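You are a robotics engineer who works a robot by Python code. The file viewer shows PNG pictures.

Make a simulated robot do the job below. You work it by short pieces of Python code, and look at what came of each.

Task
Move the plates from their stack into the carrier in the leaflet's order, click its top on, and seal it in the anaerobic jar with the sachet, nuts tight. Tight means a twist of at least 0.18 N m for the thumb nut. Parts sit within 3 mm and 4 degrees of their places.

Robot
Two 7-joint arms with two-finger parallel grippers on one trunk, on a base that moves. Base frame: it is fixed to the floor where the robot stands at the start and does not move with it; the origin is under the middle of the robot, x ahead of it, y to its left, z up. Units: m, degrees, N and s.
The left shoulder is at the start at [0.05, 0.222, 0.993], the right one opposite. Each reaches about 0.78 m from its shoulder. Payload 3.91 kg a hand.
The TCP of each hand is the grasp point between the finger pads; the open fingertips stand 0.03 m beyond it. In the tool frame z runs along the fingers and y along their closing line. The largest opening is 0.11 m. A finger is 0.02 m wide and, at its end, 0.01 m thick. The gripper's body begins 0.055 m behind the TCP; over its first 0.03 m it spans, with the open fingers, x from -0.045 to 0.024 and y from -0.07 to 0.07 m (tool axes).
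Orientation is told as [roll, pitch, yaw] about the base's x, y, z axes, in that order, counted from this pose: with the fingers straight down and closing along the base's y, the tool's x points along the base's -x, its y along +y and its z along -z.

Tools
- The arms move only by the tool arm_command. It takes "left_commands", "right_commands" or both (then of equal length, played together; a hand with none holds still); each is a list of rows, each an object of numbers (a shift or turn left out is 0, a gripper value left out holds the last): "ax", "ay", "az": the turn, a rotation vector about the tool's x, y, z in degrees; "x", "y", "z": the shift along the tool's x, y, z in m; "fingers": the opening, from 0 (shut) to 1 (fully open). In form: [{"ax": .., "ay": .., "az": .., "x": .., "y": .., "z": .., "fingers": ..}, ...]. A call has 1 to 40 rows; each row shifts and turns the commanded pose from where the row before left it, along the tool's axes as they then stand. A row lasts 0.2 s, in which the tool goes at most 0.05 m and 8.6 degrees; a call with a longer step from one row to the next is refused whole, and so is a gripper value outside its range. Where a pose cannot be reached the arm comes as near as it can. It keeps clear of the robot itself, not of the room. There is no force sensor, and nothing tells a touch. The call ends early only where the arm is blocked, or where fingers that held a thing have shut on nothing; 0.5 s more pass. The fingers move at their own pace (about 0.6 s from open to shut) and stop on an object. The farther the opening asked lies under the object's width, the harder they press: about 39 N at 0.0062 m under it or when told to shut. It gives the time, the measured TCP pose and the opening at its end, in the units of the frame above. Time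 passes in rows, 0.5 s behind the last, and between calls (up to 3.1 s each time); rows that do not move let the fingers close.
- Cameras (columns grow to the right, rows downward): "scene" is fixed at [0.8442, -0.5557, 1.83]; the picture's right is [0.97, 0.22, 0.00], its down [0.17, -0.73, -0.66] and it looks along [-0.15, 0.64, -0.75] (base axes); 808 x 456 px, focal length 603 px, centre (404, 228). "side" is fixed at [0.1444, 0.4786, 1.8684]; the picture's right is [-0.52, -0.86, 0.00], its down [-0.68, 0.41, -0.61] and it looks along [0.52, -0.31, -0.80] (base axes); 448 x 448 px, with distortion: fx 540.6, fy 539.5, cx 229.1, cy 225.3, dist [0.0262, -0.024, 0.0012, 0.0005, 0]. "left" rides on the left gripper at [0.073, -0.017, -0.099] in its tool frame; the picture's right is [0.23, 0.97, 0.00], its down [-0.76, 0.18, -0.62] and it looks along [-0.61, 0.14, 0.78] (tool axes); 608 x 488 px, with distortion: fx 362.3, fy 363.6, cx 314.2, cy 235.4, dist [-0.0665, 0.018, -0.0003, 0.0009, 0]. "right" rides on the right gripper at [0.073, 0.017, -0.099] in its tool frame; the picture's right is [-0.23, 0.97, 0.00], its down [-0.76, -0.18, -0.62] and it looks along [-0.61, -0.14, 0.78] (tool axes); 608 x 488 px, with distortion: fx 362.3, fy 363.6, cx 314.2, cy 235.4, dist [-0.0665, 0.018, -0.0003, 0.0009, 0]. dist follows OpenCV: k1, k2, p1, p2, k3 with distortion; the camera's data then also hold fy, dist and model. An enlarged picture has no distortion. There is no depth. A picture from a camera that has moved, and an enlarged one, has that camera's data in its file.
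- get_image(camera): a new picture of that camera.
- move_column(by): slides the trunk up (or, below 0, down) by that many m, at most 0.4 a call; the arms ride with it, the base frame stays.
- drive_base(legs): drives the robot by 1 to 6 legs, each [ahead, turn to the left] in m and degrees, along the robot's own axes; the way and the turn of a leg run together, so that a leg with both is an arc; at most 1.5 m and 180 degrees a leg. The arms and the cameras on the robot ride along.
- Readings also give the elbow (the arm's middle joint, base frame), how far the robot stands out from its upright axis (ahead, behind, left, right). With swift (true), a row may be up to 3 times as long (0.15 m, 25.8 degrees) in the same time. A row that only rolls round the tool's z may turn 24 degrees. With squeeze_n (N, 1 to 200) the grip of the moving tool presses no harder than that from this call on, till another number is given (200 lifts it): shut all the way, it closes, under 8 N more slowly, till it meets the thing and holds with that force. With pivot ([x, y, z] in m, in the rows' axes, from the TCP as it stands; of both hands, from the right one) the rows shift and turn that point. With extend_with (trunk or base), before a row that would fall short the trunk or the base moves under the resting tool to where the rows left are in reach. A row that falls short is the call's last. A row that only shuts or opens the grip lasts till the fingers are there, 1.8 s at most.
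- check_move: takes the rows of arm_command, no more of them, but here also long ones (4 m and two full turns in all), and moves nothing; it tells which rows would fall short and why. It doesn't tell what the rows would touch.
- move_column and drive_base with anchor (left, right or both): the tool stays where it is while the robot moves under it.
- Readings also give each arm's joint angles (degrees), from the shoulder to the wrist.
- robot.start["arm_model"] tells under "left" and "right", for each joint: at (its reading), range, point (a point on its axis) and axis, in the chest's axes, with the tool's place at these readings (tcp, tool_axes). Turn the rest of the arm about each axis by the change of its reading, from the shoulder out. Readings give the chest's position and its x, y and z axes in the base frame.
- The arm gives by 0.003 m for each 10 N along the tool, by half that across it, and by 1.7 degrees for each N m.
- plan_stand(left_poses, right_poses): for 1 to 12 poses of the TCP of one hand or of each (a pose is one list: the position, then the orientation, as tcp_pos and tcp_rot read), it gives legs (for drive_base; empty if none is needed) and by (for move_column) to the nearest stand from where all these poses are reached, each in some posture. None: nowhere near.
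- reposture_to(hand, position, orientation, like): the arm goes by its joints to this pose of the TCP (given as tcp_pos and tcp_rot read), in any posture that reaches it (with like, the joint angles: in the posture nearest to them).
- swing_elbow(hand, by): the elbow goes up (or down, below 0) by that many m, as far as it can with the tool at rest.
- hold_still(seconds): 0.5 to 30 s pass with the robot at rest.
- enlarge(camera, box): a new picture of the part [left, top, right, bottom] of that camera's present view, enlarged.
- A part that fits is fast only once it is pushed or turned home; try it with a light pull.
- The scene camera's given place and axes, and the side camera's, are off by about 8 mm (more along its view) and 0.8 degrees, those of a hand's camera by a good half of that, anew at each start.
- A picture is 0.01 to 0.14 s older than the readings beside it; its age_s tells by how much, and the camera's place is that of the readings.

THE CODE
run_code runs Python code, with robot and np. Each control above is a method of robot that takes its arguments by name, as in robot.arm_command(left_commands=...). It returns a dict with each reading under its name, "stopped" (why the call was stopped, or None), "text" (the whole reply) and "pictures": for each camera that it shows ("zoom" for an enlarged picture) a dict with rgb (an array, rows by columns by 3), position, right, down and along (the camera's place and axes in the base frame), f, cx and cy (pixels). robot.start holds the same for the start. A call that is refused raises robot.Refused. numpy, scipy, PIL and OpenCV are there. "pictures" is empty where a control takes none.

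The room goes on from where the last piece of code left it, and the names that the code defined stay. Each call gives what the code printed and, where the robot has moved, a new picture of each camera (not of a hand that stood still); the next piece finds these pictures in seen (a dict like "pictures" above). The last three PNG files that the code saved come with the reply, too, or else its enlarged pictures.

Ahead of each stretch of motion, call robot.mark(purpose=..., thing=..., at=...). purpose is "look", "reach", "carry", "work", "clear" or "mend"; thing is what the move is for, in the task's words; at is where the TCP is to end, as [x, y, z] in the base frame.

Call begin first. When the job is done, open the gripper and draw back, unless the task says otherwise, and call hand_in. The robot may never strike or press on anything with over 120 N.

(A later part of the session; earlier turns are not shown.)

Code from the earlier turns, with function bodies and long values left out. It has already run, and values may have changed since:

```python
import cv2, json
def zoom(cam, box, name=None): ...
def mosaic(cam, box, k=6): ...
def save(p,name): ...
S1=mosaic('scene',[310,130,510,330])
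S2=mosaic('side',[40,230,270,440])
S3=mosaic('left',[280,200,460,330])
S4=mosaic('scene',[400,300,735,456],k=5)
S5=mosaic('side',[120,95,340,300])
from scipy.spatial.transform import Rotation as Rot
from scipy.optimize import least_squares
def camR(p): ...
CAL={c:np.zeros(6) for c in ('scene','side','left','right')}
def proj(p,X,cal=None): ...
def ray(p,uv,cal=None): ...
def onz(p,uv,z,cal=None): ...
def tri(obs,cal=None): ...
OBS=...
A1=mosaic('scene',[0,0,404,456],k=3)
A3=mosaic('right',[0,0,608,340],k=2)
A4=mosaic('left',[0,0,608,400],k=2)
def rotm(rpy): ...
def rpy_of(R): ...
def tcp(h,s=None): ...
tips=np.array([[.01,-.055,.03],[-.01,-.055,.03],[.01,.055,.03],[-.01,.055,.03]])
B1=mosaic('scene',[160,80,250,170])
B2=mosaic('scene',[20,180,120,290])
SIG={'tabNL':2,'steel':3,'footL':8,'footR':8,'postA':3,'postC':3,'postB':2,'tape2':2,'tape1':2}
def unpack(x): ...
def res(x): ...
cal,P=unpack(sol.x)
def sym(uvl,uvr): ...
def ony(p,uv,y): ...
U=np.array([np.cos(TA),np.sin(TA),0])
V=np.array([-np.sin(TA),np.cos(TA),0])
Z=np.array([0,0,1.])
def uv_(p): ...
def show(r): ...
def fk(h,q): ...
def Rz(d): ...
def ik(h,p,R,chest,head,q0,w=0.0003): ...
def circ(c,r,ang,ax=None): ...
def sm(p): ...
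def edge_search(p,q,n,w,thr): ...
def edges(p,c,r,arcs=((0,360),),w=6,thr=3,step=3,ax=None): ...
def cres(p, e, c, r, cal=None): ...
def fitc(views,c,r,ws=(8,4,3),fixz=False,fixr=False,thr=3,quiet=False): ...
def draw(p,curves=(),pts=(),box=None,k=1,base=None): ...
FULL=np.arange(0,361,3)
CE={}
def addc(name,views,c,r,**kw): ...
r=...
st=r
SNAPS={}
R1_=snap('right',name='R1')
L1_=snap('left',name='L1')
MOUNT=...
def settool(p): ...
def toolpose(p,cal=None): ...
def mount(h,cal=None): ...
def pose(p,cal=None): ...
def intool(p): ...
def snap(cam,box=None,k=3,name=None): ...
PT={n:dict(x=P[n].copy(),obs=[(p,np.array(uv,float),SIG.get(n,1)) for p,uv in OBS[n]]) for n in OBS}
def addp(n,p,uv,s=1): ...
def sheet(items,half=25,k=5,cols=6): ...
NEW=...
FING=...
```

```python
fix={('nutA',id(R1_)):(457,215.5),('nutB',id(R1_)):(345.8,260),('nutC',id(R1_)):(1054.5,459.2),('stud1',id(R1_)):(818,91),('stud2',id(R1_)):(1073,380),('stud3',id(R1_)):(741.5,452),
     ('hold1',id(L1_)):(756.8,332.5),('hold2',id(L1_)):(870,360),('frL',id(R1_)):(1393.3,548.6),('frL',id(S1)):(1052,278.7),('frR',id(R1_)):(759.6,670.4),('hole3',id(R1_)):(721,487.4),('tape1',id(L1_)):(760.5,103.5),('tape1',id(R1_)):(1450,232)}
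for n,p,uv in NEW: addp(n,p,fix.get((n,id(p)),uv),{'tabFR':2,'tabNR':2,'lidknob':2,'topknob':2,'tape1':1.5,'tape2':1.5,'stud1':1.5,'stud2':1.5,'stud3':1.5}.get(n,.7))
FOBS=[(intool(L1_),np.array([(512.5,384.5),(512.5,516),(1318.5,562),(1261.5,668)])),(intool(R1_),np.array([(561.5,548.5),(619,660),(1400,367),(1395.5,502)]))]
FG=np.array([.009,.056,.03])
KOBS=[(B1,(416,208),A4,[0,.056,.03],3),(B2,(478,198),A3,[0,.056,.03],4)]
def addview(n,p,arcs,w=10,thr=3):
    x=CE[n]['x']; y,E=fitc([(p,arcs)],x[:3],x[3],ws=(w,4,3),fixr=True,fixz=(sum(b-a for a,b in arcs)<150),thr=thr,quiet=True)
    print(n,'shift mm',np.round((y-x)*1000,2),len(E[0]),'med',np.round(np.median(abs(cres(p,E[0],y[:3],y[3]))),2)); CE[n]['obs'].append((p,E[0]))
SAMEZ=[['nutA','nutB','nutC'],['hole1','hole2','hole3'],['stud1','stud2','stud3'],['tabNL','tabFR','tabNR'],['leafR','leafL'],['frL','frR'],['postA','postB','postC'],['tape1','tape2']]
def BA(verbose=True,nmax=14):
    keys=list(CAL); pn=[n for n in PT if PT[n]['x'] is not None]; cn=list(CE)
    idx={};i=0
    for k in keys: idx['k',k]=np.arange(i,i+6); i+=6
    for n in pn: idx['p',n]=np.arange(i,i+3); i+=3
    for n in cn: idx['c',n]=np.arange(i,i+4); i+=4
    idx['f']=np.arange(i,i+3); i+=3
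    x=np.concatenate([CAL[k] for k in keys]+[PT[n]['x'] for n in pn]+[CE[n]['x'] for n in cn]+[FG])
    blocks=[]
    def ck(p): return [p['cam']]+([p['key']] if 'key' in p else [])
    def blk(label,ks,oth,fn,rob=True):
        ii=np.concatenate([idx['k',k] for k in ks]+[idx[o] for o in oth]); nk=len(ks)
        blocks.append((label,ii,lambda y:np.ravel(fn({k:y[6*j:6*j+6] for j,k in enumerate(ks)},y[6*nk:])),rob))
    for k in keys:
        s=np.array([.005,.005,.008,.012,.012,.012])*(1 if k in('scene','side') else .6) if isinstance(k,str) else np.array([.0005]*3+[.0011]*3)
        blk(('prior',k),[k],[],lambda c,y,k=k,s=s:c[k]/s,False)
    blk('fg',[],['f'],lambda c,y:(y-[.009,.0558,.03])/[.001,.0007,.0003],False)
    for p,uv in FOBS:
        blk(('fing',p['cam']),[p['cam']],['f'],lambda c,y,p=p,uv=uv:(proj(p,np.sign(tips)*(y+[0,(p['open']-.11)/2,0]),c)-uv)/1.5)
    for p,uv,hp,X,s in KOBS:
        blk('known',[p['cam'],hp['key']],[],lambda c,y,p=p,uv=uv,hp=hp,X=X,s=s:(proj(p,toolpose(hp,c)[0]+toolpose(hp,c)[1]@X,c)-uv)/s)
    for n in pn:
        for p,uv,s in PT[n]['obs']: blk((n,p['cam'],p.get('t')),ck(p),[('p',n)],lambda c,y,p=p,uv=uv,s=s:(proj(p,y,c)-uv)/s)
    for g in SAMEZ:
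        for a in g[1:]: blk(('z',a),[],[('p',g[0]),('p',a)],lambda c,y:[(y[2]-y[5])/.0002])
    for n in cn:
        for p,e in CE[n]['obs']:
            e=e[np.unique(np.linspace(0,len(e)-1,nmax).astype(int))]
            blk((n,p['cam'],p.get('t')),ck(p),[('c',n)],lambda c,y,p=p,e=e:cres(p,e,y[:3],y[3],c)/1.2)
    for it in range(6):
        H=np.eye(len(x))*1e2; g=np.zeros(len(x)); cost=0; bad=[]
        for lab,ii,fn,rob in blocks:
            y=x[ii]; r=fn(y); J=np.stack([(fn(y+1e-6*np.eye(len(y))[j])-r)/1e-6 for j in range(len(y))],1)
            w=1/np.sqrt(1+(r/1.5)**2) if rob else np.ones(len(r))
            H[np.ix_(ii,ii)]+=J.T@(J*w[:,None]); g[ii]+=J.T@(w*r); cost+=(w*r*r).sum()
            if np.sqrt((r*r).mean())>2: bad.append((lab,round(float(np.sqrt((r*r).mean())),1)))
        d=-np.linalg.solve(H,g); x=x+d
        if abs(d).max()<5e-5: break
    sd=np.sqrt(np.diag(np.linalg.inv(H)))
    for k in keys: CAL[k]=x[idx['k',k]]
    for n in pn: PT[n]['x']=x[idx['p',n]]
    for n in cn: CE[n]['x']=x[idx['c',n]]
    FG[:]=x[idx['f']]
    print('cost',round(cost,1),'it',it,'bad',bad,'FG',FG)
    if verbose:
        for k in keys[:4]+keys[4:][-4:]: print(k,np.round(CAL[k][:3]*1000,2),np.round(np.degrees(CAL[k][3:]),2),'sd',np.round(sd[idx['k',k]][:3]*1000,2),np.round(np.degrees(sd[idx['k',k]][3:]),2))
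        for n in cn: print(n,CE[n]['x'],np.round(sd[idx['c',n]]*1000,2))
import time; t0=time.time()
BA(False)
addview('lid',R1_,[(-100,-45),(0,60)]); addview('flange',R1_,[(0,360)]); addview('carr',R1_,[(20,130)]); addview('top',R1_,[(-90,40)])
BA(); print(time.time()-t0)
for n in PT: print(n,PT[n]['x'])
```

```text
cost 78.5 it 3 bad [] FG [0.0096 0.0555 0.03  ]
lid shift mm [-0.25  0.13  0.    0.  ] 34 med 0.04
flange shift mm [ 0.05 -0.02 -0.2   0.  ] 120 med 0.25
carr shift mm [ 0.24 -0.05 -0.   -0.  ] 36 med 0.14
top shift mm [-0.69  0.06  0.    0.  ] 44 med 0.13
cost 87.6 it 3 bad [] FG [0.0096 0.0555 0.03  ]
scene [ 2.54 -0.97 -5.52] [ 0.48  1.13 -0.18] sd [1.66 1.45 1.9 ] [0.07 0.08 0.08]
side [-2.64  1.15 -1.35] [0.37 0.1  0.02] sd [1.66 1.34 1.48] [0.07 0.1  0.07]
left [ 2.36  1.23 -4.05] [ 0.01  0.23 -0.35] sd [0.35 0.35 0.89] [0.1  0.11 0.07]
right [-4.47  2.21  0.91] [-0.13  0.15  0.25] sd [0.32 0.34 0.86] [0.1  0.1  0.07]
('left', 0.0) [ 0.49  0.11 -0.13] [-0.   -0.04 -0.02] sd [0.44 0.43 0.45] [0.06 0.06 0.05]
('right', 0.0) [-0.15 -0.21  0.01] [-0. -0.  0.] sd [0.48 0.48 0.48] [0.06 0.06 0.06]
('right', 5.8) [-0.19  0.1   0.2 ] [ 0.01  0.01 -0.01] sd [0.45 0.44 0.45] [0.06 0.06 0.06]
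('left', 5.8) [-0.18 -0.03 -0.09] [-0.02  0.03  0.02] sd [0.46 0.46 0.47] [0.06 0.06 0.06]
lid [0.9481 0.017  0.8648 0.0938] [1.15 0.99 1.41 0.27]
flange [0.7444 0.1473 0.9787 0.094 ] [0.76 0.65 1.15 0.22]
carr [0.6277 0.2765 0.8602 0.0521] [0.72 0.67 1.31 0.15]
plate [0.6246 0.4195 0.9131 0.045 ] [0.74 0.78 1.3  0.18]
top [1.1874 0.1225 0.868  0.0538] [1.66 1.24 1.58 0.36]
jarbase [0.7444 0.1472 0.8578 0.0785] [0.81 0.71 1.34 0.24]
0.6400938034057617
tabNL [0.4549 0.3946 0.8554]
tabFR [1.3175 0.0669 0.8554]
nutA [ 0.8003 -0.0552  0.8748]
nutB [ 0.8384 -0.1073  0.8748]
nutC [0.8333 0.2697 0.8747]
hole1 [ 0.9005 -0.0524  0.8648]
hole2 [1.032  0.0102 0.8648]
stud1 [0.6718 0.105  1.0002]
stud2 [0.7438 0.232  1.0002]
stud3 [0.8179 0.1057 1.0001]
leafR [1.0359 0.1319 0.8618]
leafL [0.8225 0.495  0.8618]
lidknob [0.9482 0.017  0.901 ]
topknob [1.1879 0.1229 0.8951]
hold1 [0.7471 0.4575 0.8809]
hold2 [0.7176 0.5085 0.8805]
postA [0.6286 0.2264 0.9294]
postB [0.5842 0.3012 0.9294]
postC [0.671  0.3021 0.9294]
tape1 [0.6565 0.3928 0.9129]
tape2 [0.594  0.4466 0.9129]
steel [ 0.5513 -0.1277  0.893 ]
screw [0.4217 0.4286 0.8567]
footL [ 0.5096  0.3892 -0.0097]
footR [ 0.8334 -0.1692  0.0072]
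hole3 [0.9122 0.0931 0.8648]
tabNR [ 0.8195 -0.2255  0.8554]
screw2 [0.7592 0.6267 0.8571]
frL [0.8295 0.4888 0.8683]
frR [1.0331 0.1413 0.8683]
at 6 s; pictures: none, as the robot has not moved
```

```python
from scipy.spatial.transform import Slerp
from scipy.ndimage import gaussian_filter1d
CMD={'left':toolpose(L1_),'right':toolpose(R1_)}
LOG={'left':[],'right':[]}
def asR(o): return o if np.shape(o)==(3,3) else rotm(o if np.ndim(o) else [0,0,o])
def dense(start,wps,blend=0.04):
    Ps=[np.array(start[0],float)]+[np.array(w[0],float) for w in wps]; Rs=[start[1]]+[asR(w[1]) for w in wps]
    Q=[Rot.from_matrix(R).as_quat() for R in Rs]
    for i in range(1,len(Q)):
        if Q[i]@Q[i-1]<0: Q[i]=-Q[i]
    W=[np.concatenate([p,q]) for p,q in zip(Ps,Q)]
    out=[W[0]]
    def line(a,b):
        for t in np.linspace(0,1,60)[1:]: out.append(a+(b-a)*t)
    for i in range(1,len(W)):
        if i==len(W)-1: line(out[-1],W[i]); break
        b=wps[i-1][2] if len(wps[i-1])>2 else blend
        la=np.linalg.norm(Ps[i]-Ps[i-1]); lb=np.linalg.norm(Ps[i+1]-Ps[i])
        a=W[i]+(W[i-1]-W[i])*min(.5,b/max(la,1e-9)); c=W[i]+(W[i+1]-W[i])*min(.5,b/max(lb,1e-9))
        line(out[-1],a)
        for t in np.linspace(0,1,30)[1:]: out.append((1-t)**2*a+2*t*(1-t)*W[i]+t*t*c)
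    out=np.array(out); out[:,3:]/=np.linalg.norm(out[:,3:],axis=1,keepdims=True)
    return out
def plan(h,wps,v=0.04,w=8.0,blend=0.04,n=None,start=None,vend=None,vstart=None):
    D=dense(start or CMD[h],wps,blend)
    dl=np.linalg.norm(np.diff(D[:,:3],axis=0),axis=1); da=np.degrees(2*np.linalg.norm(np.diff(D[:,3:],axis=0),axis=1))
    de=np.maximum(dl,da/w*v)+1e-12; s=np.cumsum(de)-de/2; S=de.sum()
    acc=0.012
    vv=np.minimum(v,np.minimum(np.sqrt((vstart or min(v,.006))**2+2*acc*s),np.sqrt((vend or min(v,.004))**2+2*acc*.5*(S-s))))
    T=np.concatenate([[0],np.cumsum(de/vv)])
    N=max(int(np.ceil(T[-1]-1e-6)),1,n or 0)
    tt=np.linspace(0,T[-1],N+1)[1:]
    X=np.stack([np.interp(tt,T,D[:,k]) for k in range(7)],1)
    return [(x[:3],Rot.from_quat(x[3:]).as_matrix()) for x in X]
def rows(h,poses,f=None,start=None):
    p,R=start or CMD[h]; out=[]
    for i,(p2,R2) in enumerate(poses):
        d=R.T@(p2-p); a=np.degrees(Rot.from_matrix(R.T@R2).as_rotvec())
        r=dict(x=float(d[0]),y=float(d[1]),z=float(d[2]),ax=float(a[0]),ay=float(a[1]),az=float(a[2]))
        if f and i in f: r['fingers']=float(f[i])
        out.append(r); p,R=p2,R2
    return out
def err(h):
    a,R=tcp(h); return (a-CMD[h][0])*1000,np.degrees(Rot.from_matrix(R@CMD[h][1].T).as_rotvec())
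def run(left=None,right=None,fl=None,fr=None,check=False,quiet=False,**kw):
    global st
    PL={h:list(p) for h,p in (('left',left),('right',right)) if p}
    N=max(len(p) for p in PL.values())
    for h in PL: PL[h]+= [PL[h][-1]]*(N-len(PL[h]))
    RW={h:rows(h,PL[h],fl if h=='left' else fr) for h in PL}
    if check:
        r=robot.check_move(**{h+'_commands':RW[h] for h in RW}); print(N,'rows:',r['text']); return r
    for i in range(0,N,40):
        r=robot.arm_command(**{h+'_commands':RW[h][i:i+40] for h in RW},**kw); st=r
        if r['stopped']: break
    for h in PL:
        CMD[h]=PL[h][-1]; e=err(h); LOG[h].append((st['t'],CMD[h],tcp(h)))
        if not quiet: print(h,'t',st['t'],'pos',st[h+'_tcp_pos'],st[h+'_tcp_rot'],'open',st[h+'_opening'],'err',np.round(e[0],1),np.round(e[1],2),'q',st[h+'_joint angles'],'elbow',st[h+'_elbow'],'chest',st['chest position'][2])
    extra=[l for l in r['text'].split('\n') if l.split(':')[0] not in r]
    if r['stopped'] or extra: print('STOPPED',r['stopped'],extra)
    return not r['stopped']
def hold(h,n): return [CMD[h]]*n
def grip(h,f,**kw): return run(**{h:hold(h,1),('fl' if h=='left' else 'fr'):{0:f}},**kw)
for nm,a,b in (('vortex',(351,101),(1365,145)),('socket',(464,90),(1027,661)),('estop',(319,67),(1790,140))):
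    X=tri([(A1,np.array(a)*3),(L1_,b)])[0]; print(nm,X,uv_(X))
STK=np.array([.6252,.4197,0]); CAR=np.array([.6277,.2765,0])
LW=U*.75+V*.27+Z*1.07
run(left=[(STK+Z*1.0,asR(-10.5)),(STK+Z*.933,asR(-10.5)),(STK+Z*1.03,asR(-10.5)),(LW,asR(-29.5))]+[(LW,asR(-29.5))]*5,
    right=hold('right',3)+[(np.array([.68,.17,1.15]),asR(0)),(STK+Z*1.03,asR(-20)),(STK+Z*.89,asR(-35)),(STK+Z*.98,asR(-29.5)),(CAR+Z*.98,asR(-29.5)),(CAR+Z*.893,asR(-29.5))],check=True)
```

```text
vortex [0.4881 0.5711 0.9643] [0.7103 0.2446]
socket [0.7446 0.6498 0.9844] [0.9713 0.1824]
estop [0.3703 0.6898 0.9633] [0.6689 0.4067]
9 rows: every row is in reach
at 6 s; pictures: scene, side
```

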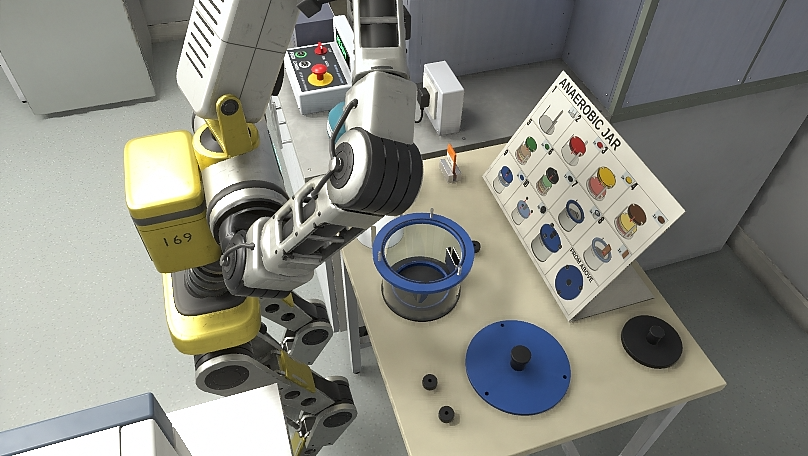

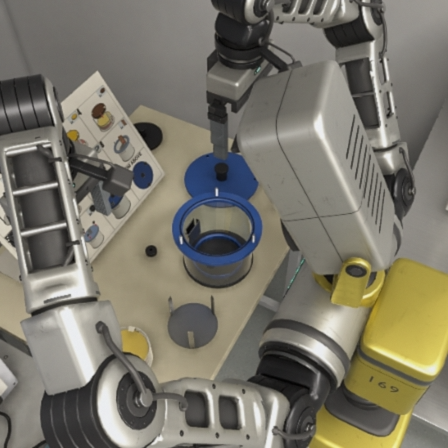

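```python
robot.mark(purpose='reach',thing='yellow plate',at=[.625,.420,.933])
pl=plan('left',[(STK+Z*1.10,-5),(STK+Z*.985,-10.5)],blend=.1)
pr=plan('right',[([.665,.185,1.13],5)],n=len(pl))
run(left=pl,right=pr)
L2_=snap('left',name='L2');R2_=snap('right',name='R2')
def over(p,**kw): return draw(p,[circ(v['x'][:3],v['x'][3],FULL) for v in CE.values() if not v.get('gone') and ((v['x'][:3]-pose(p)[0])@pose(p)[1][:,2])>v['x'][3]],[proj(p,v['x']) for n,v in PT.items() if v['x'] is not None and not v.get('gone') and (v['x']-pose(p)[0])@pose(p)[1][:,2]>.03],**kw)
save(over(L2_),'a.png');save(over(R2_),'b.png')
```

```text
left t 8.9 pos [0.6258, 0.4203, 0.9858] [0.0, 0.2, -10.1] open 0.1098 err [0.6 0.6 0.8] [0.04 0.2  0.4 ] q [122.6, 41.3, -123.5, 119.6, 106.7, -69.9, 27.2] elbow [0.397, 0.5668, 1.2713] chest 1.1529
right t 8.9 pos [0.6642, 0.1834, 1.1303] [-0.1, -0.1, 5.2] open 0.1099 err [-0.8 -1.6  0.3] [-0.09 -0.11  0.2 ] q [139.8, 27.6, -104.8, 119.4, -46.6, 79.9, -72.5] elbow [0.7589, -0.0845, 1.3564] chest 1.1529
at 9 s; pictures: scene, right, left, side, a.png, b.png
```

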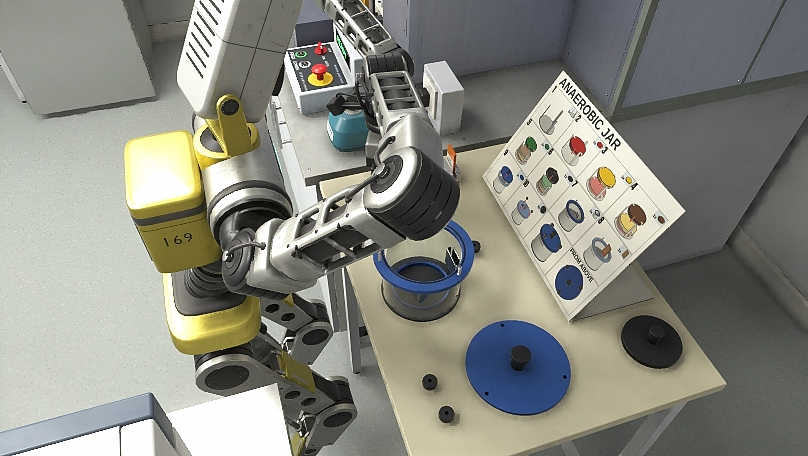

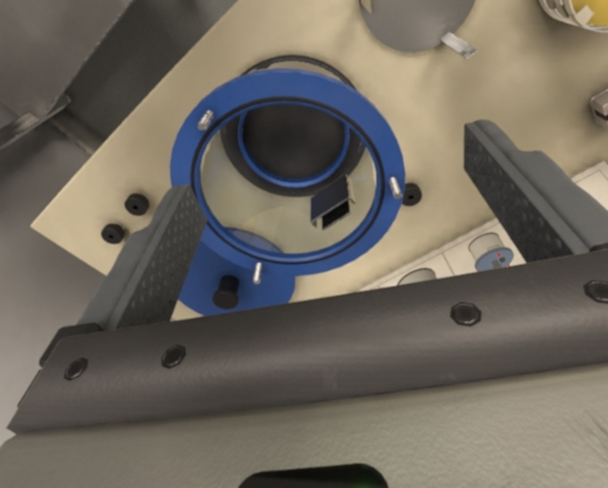

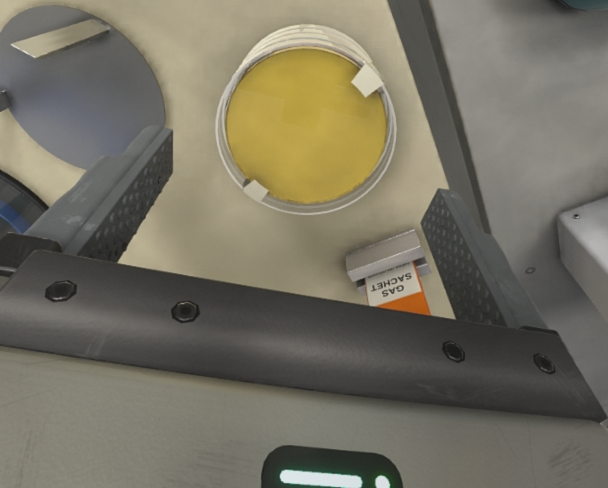

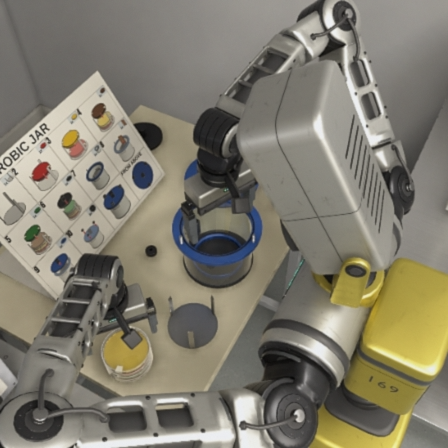

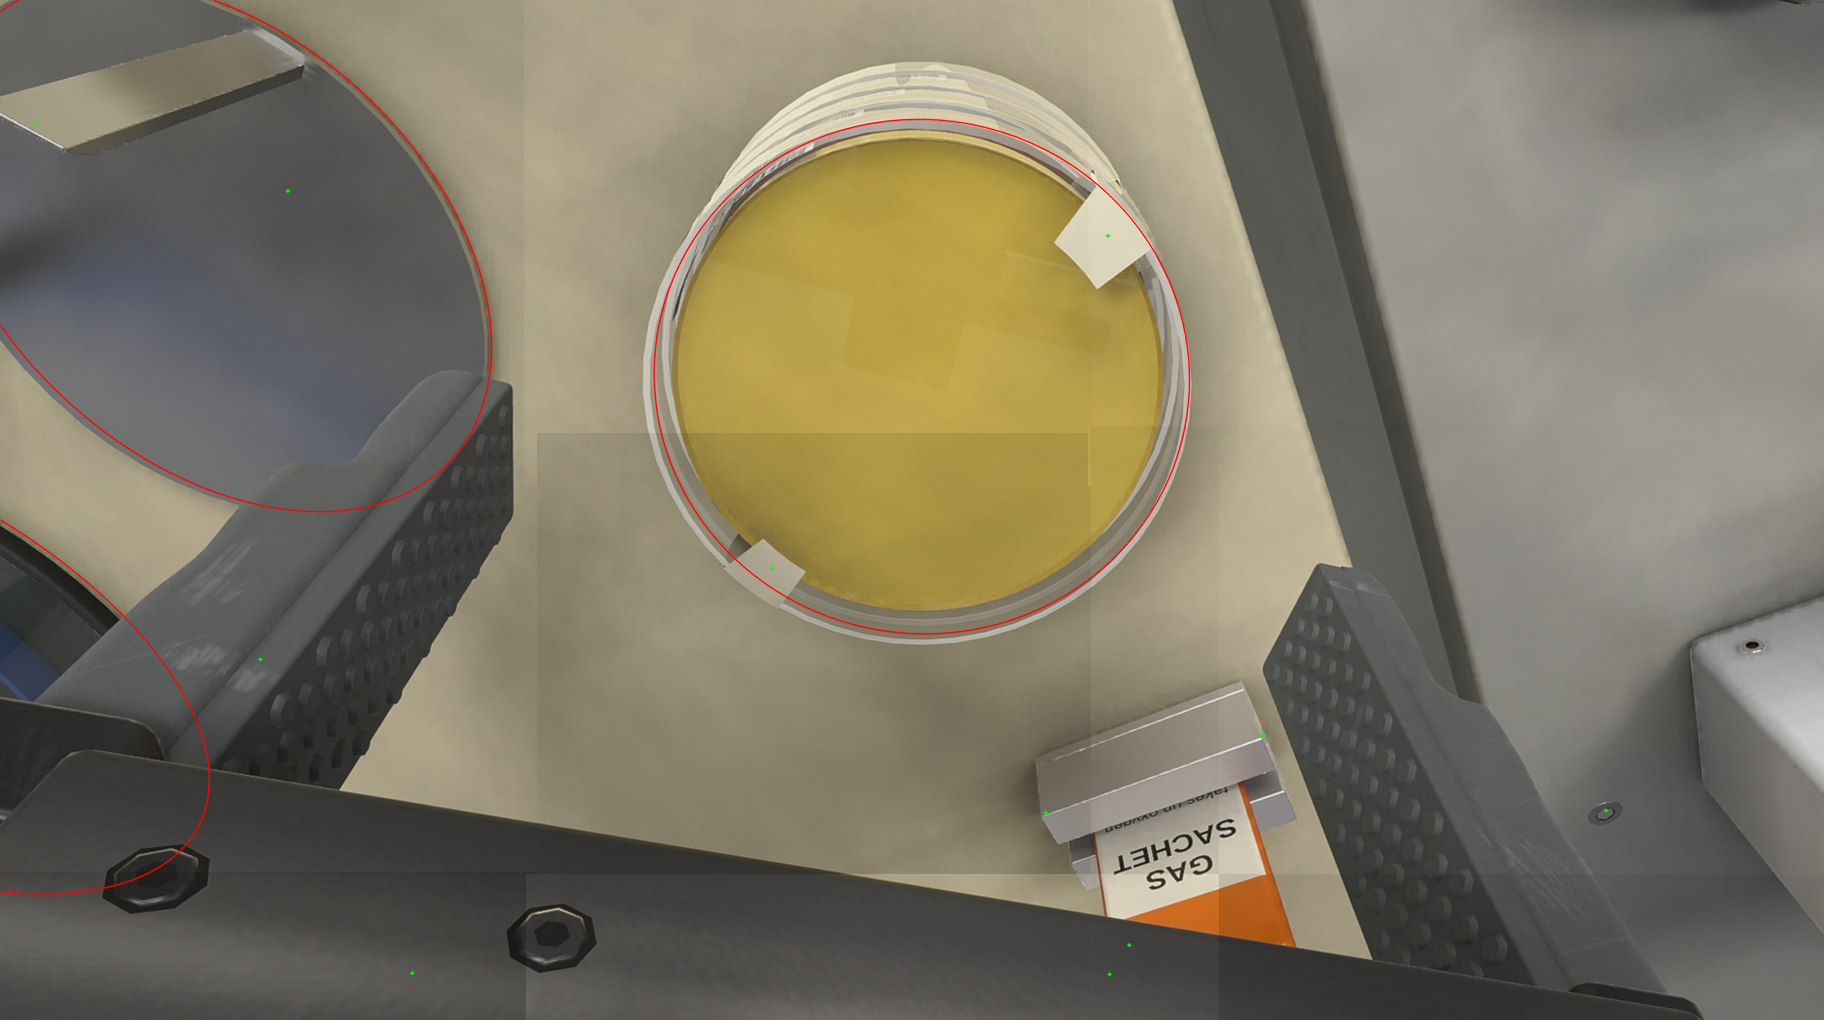

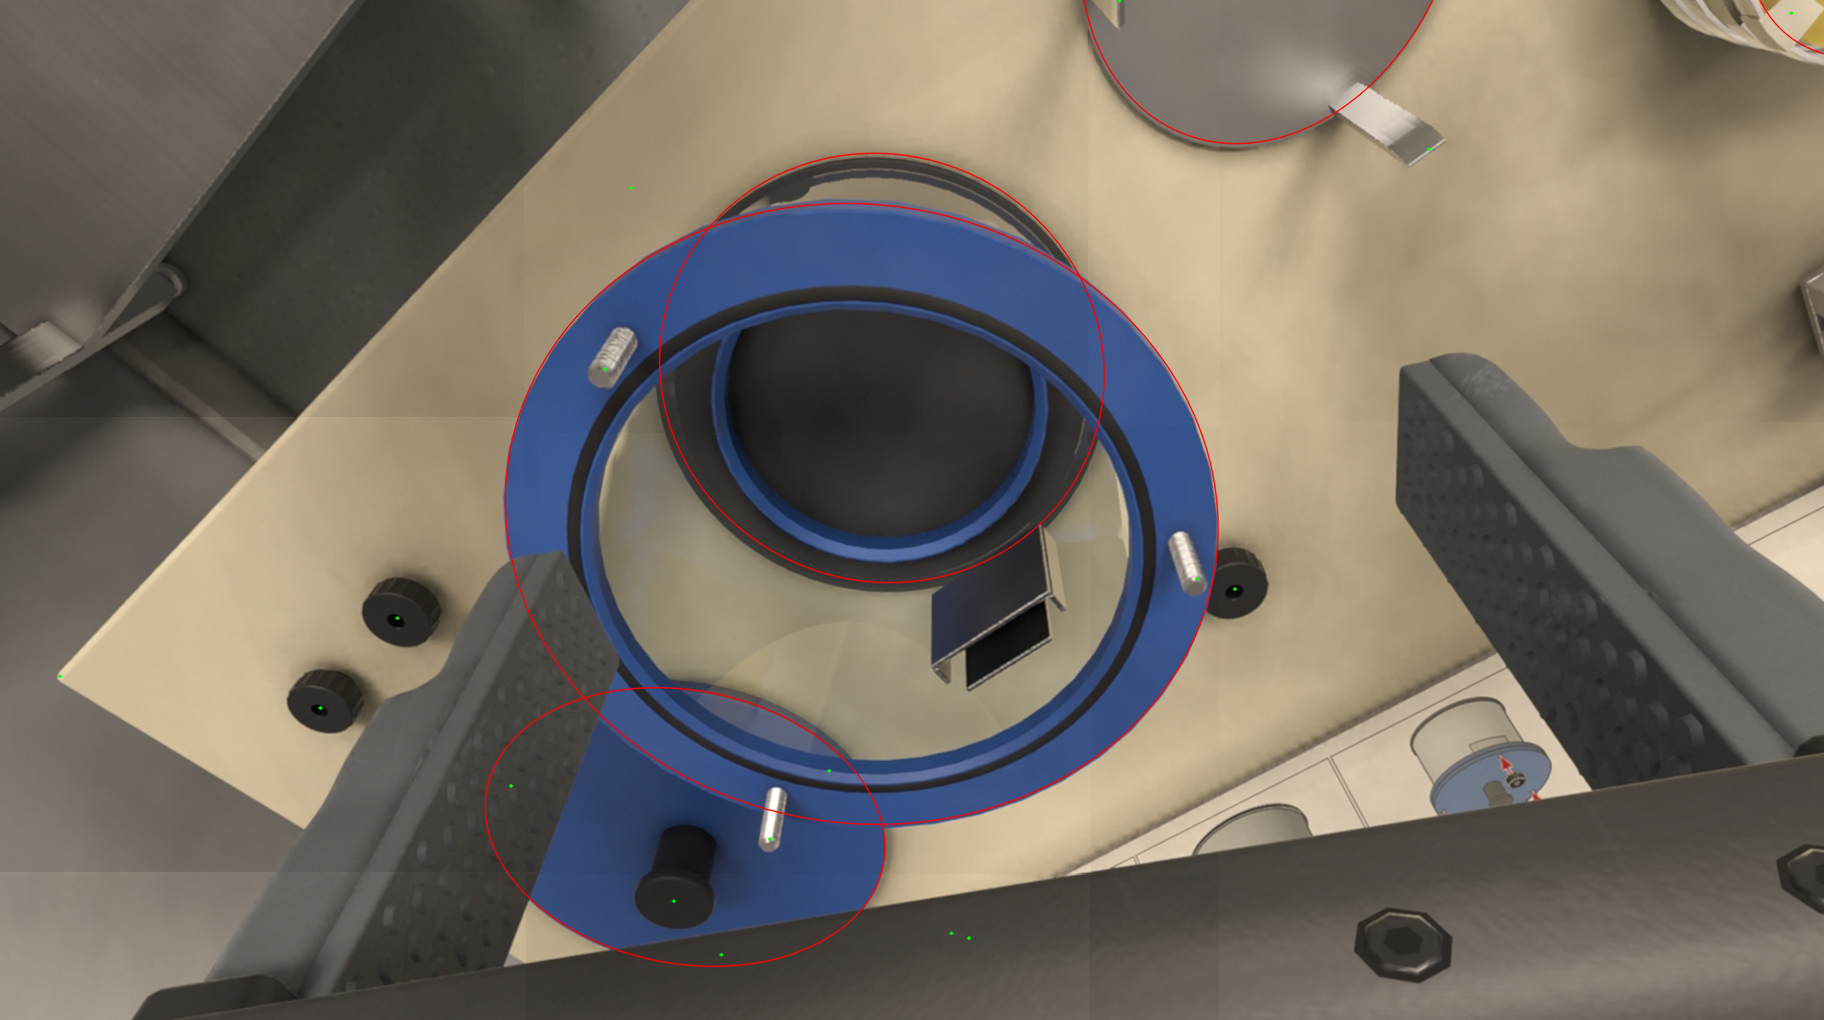

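```python
PLATE0=CE.pop('plate')
def addpts(L,s=1,show='c.png'):
    for n,p,uv,*ss in L: addp(n,p,uv,ss[0] if ss else s)
    if show: save(sheet([l[1:3] for l in L],half=30,k=4),show)
addpts([('tape1',L2_,(766,572),2),('tape2',L2_,(1101.5,240),2),('hold1',L2_,(1041,818),1.5),('hold2',L2_,(1261,738),1.5),('screw2',L2_,(1605,813.5)),('postB',L2_,(30,131),3),
 ('nutA',R2_,(396,619.5)),('nutB',R2_,(319,710)),('nutC',R2_,(1234,591)),('stud1',R2_,(604,373),2),('stud2',R2_,(1193,582),2),('stud3',R2_,(769,841),2),('lidknob',R2_,(674,903),2),('tabNR',R2_,(58,678),2),('postC',R2_,(1428,153),2)])
addview('carr',L2_,[(0,15),(55,140)],w=12); addview('flange',R2_,[(-20,130)]); addview('carr',R2_,[(-60,20),(40,80)])
BA()
for n in ('tape1','tape2','postA','postB','postC','tabNL'): print(n,PT[n]['x'])
c=(PT['tape1']['x']+PT['tape2']['x'])/2; print(c)
pts=onz(L2_,[(643,375),(920,645),(1191,370),(700,537),(1100,582),(1151,250),(1100,183)],c[2]); print(np.linalg.norm(pts-c,axis=1))
C1=snap('side',[95,320,165,390],k=6)
save(draw(S1,box=[360,130,640,430],k=4),'a.png')
```

```text
carr shift mm [ 0.6  -1.61 -0.   -0.  ] 24 med 0.14
flange shift mm [ 0.86 -0.37  0.5  -0.  ] 45 med 0.29
carr shift mm [ 2.22 -1.33  0.    0.  ] 35 med 0.4
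cost 129.6 it 3 bad [] FG [0.0096 0.0558 0.03  ]
scene [ 1.37 -2.15 -4.78] [ 0.46  1.18 -0.22] sd [1.56 1.34 1.54] [0.06 0.07 0.07]
side [-1.18  0.5   0.05] [0.38 0.04 0.04] sd [1.57 1.23 1.24] [0.06 0.08 0.06]
left [ 2.53  1.06 -4.56] [-0.07  0.17 -0.36] sd [0.28 0.31 0.84] [0.08 0.08 0.07]
right [-4.66  2.39  0.18] [-0.1   0.2   0.24] sd [0.28 0.3  0.8 ] [0.08 0.09 0.06]
('right', 5.8) [0.06 0.07 0.03] [-0.   -0.06 -0.04] sd [0.38 0.4  0.4 ] [0.05 0.05 0.05]
('left', 5.8) [-0.21 -0.27 -0.24] [-0.04  0.04  0.02] sd [0.44 0.44 0.46] [0.05 0.06 0.05]
('left', 8.9) [ 0.3   0.38 -0.57] [0.01 0.01 0.02] sd [0.37 0.38 0.41] [0.06 0.06 0.05]
('right', 8.9) [-0.63 -0.    0.45] [0.04 0.07 0.04] sd [0.36 0.35 0.36] [0.05 0.06 0.05]
lid [0.9479 0.0172 0.8663 0.0937] [0.86 0.75 1.11 0.24]
flange [0.7443 0.1472 0.9798 0.094 ] [0.57 0.41 0.9  0.17]
carr [0.6281 0.2758 0.8617 0.0521] [0.52 0.39 0.95 0.1 ]
top [1.1869 0.1226 0.8695 0.0538] [1.24 0.95 1.3  0.34]
jarbase [0.7444 0.147  0.8594 0.0783] [0.61 0.48 1.06 0.22]
tape1 [0.6566 0.3922 0.9145]
tape2 [0.5943 0.4458 0.9145]
postA [0.6291 0.226  0.9303]
postB [0.5849 0.301  0.9303]
postC [0.6707 0.3023 0.9303]
tabNL [0.4554 0.3937 0.8571]
[0.6255 0.419  0.9145]
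[0.0457 0.0461 0.0461 0.0455 0.0464 0.0459 0.0466]
at 9 s; pictures: c.png, a.png
```

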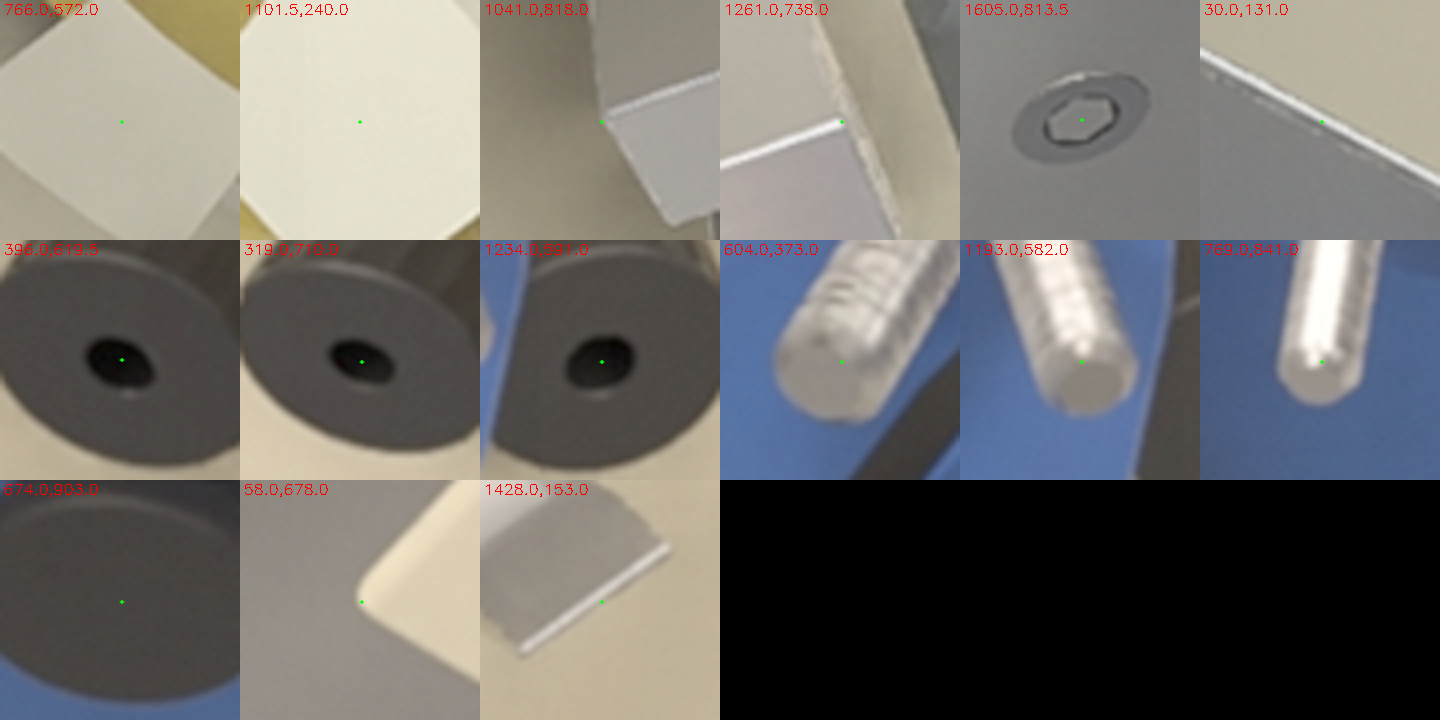

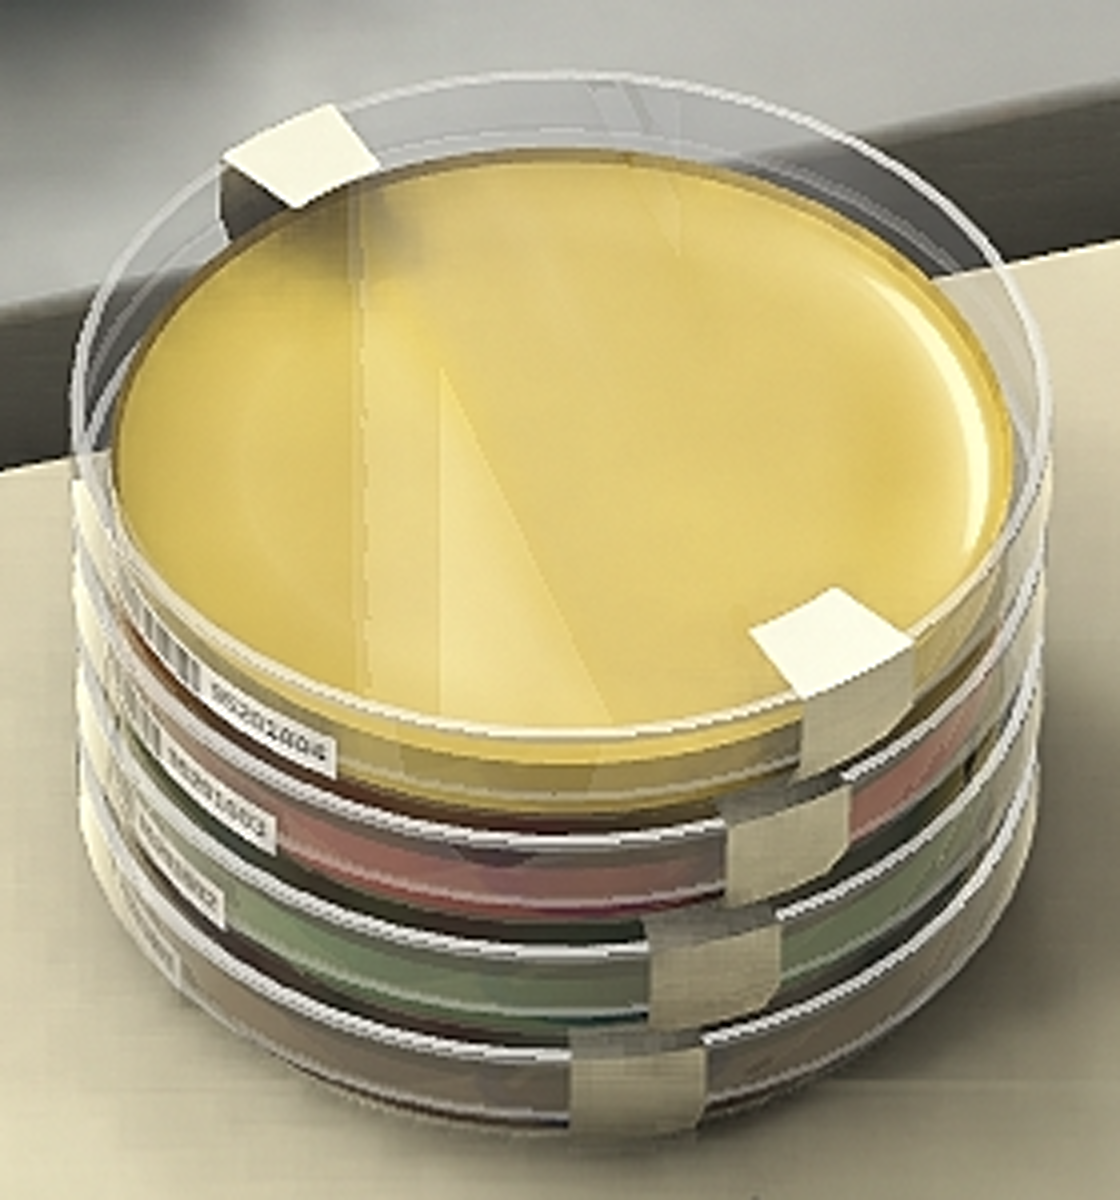

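```python
def sync(p,gp=1.0,gr=0.7):
    h=p['cam']; a,R=toolpose(p); c,Rc=CMD[h]; rv=Rot.from_matrix(R@Rc.T).as_rotvec()
    print('sync',h,np.round((a-c)*1000,2),np.round(np.degrees(rv),2))
    CMD[h]=(c+gp*(a-c),Rot.from_rotvec(rv*gr).as_matrix()@Rc)
sync(L2_);sync(R2_)
STK=np.array([.6255,.419,0])
run(left=plan('left',[(STK+Z*.934,-10.5)],v=.02))
grip('left',0.7,squeeze_n=12)
L3_=snap('left',name='L3'); save(over(L3_),'a.png')
C1=snap('side',[95,320,165,390],k=6); save(draw(C1,k=2),'b.png')
```

```text
sync left [-0.29  0.66 -0.  ] [0.05 0.29 0.36]
sync right [-0.25 -1.47 -0.01] [-0.07 -0.08  0.25]
left t 10.1 pos [0.6264, 0.4169, 0.9327] [0.2, -0.2, -10.7] open 0.1098 err [ 0.9 -2.1 -1.3] [ 0.16 -0.23 -0.2 ] q [114.3, 40.5, -124.5, 119.9, 97.5, -65.5, 30.8] elbow [0.413, 0.5753, 1.2416] chest 1.1529
left t 11.8 pos [0.6264, 0.4168, 0.9329] [0.2, -0.3, -10.7] open 0.0912 err [ 0.9 -2.2 -1.1] [ 0.14 -0.33 -0.2 ] q [114.4, 40.5, -124.5, 119.9, 97.5, -65.5, 30.8] elbow [0.413, 0.5753, 1.2416] chest 1.1529
at 12 s; pictures: scene, left, side, a.png, b.png
```

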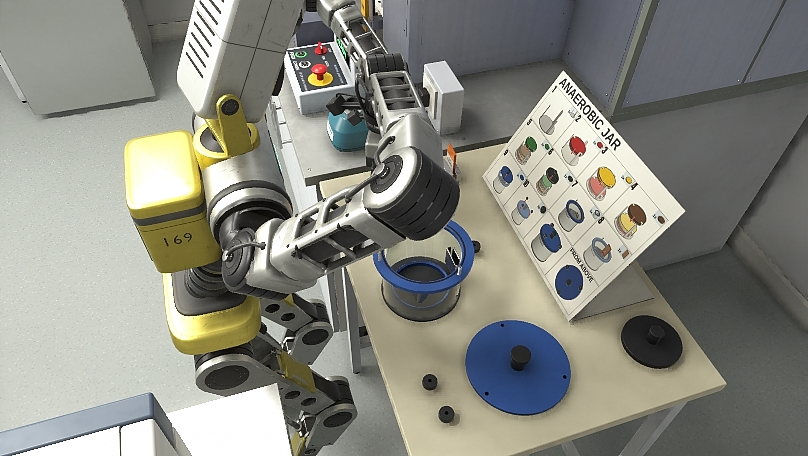

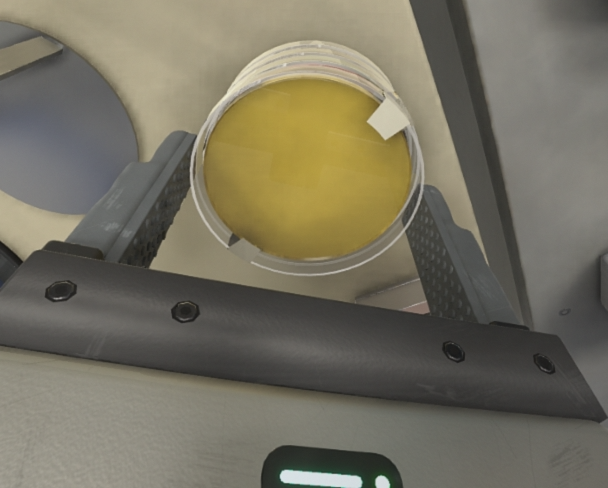

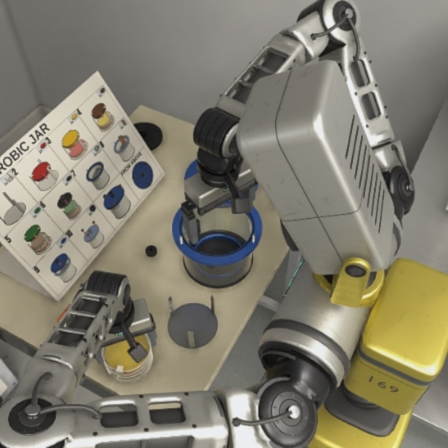

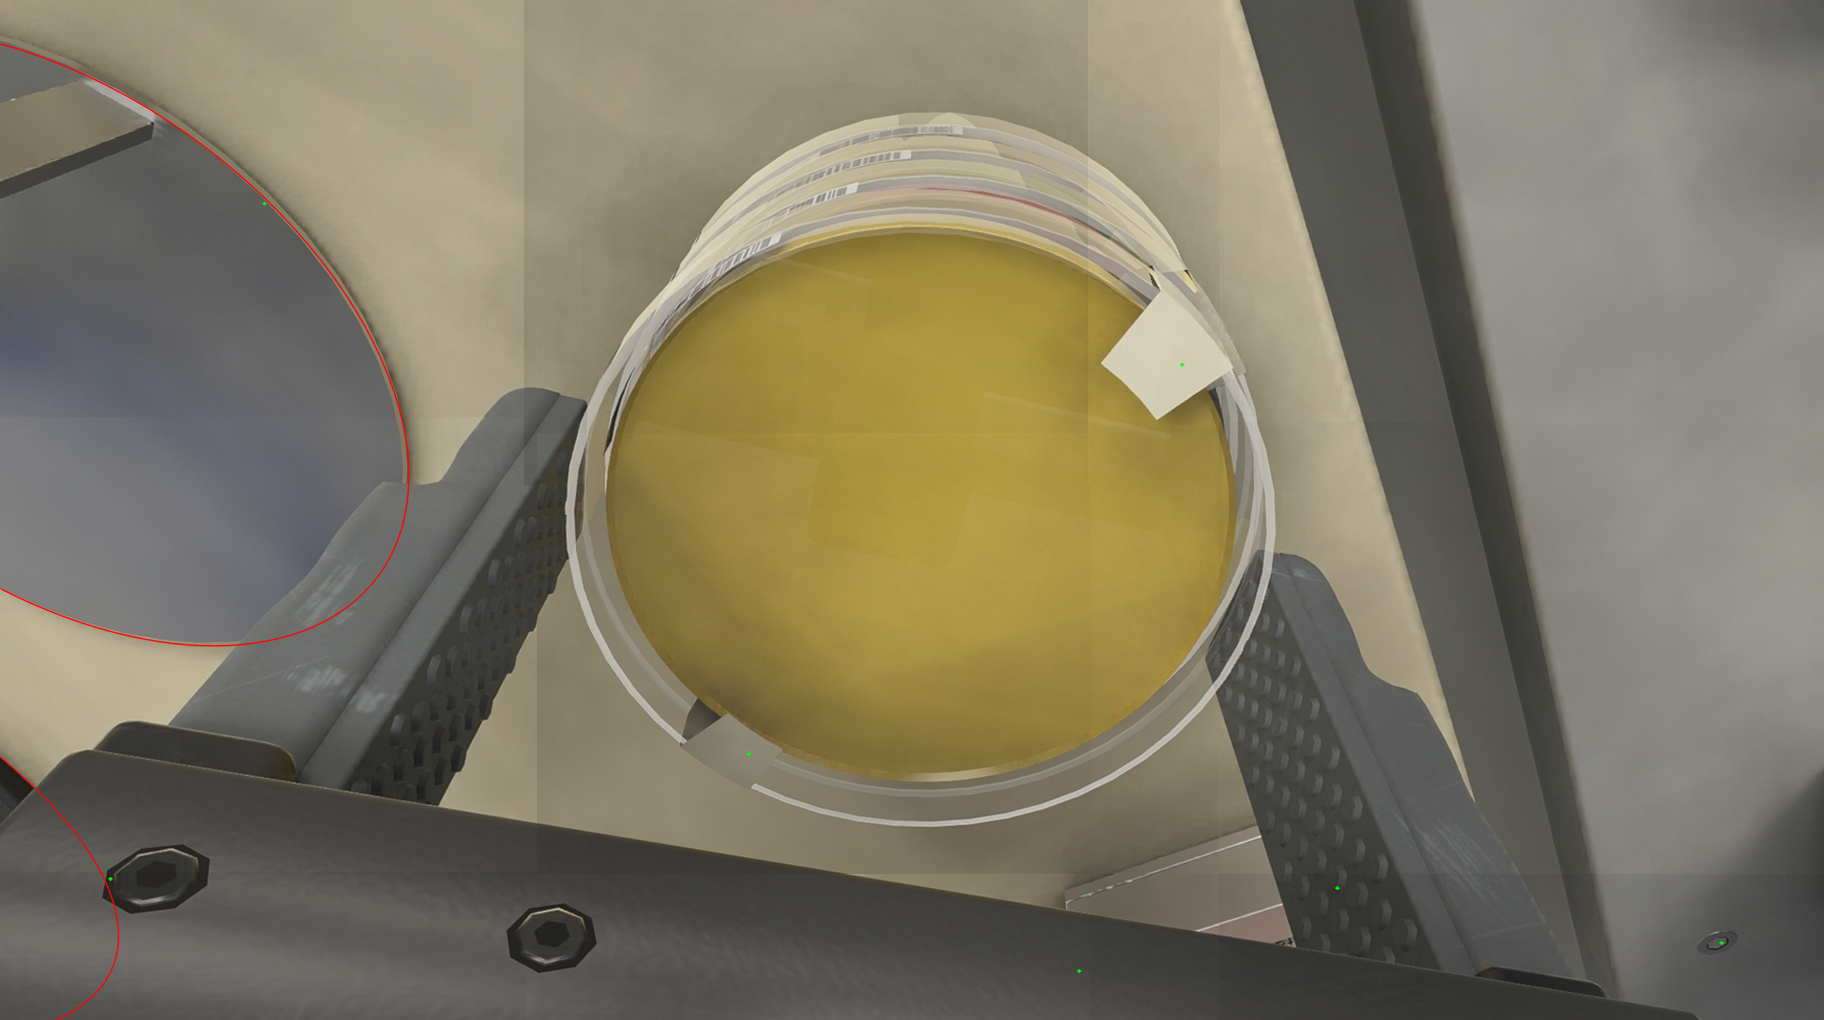

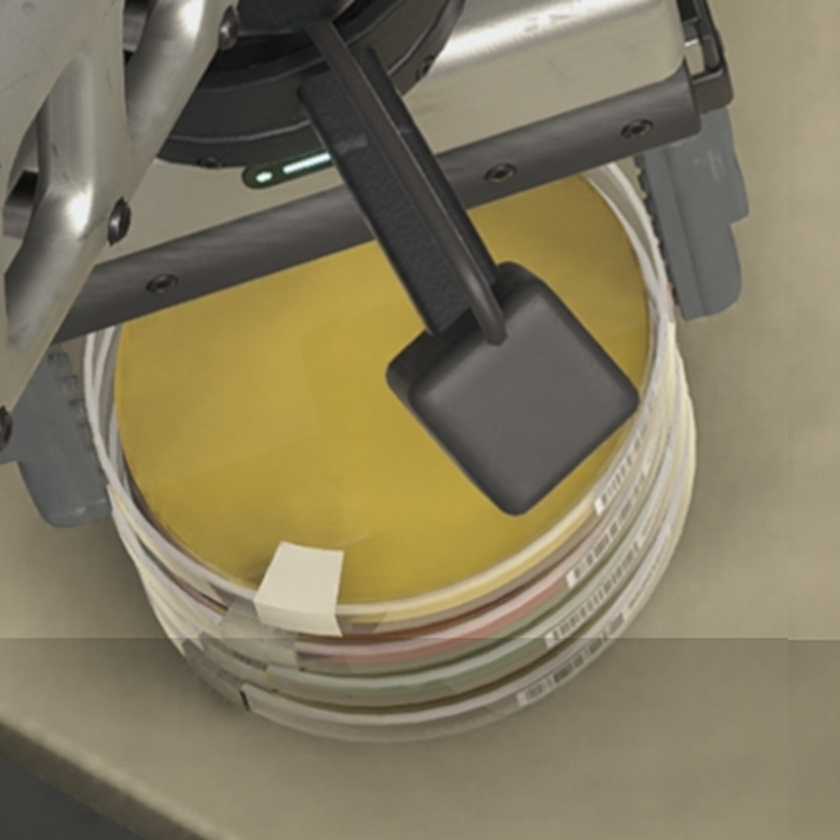

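```python
def circ_from_pts(p,uv,c,r,fixr=True):
    e=np.array(uv,float)
    s=least_squares(lambda y:np.concatenate([cres(p,e,y[:3],y[3]),[(y[3]-r)*1e6 if fixr else (y[2]-c[2])*1e6]]),np.array([*c,r]),x_scale=.001)
    return s.x,np.round(s.fun,1)
T=intool(L3_)
print(circ_from_pts(T,[(566,510),(680,743),(752,789),(920,827),(1275,520),(1233,368),(1162,287),(1200,718)],[0,0,.019],.0458))
addp('screw2',L3_,(1717,942)); addview('carr',L3_,[(45,130)],w=8); BA(False)
print(toolpose(L3_)[0])
robot.mark(purpose='carry',thing='yellow plate (held aside while the red plate is reached)',at=[float(x) for x in U*.75+V*.27+Z*1.06])
LW=U*.75+V*.27+Z*1.06
pl=plan('left',[(STK+Z*1.05,-12,.08),(LW,-20)],vstart=.003)
pr=hold('right',5)+plan('right',[(STK+[.01,-.06,1.06],-15,.08),(STK+Z*.965,-19)])
print(len(pl),len(pr),[round(np.linalg.norm(pl[min(i,len(pl)-1)][0][:2]-pr[i][0][:2]),3) for i in range(len(pr))])
run(left=pl,right=pr)
R3_=snap('right',name='R3'); save(over(R3_),'a.png')
```

```text
(array([0.0009, 0.0001, 0.0183, 0.0458]), array([-1. ,  0.3,  0.7, -0.5, -3.7,  0. ,  2. ,  2.5, -0. ]))
carr shift mm [ 0.29 -0.36  0.    0.  ] 17 med 0.96
cost 140.3 it 2 bad [] FG [0.0096 0.0558 0.03  ]
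[0.6248 0.417  0.9336]
13 17 [np.float64(0.239), np.float64(0.239), np.float64(0.239), np.float64(0.247), np.float64(0.274), np.float64(0.298), np.float64(0.313), np.float64(0.314), np.float64(0.306), np.float64(0.294), np.float64(0.279), np.float64(0.266), np.float64(0.256), np.float64(0.244), np.float64(0.235), np.float64(0.229), np.float64(0.226)]
left t 15.6 pos [0.5104, 0.6133, 1.0593] [0.0, -0.3, -20.3] open 0.0912 err [ 1.   0.2 -0.7] [-0.1  -0.28 -0.3 ] q [132.6, 78.1, -119.2, 108.6, 102.0, -99.0, -21.7] elbow [0.222, 0.5888, 1.1983] chest 1.1533
right t 15.6 pos [0.6273, 0.4224, 0.965] [0.0, -0.2, -18.9] open 0.1099 err [1.8 3.4 0. ] [-0.06 -0.19  0.1 ] q [111.7, -19.8, -114.4, 70.0, -58.2, 69.8, -50.8] elbow [0.7048, 0.1583, 1.2456] chest 1.1533
at 16 s; pictures: scene, right, left, side, a.png
```

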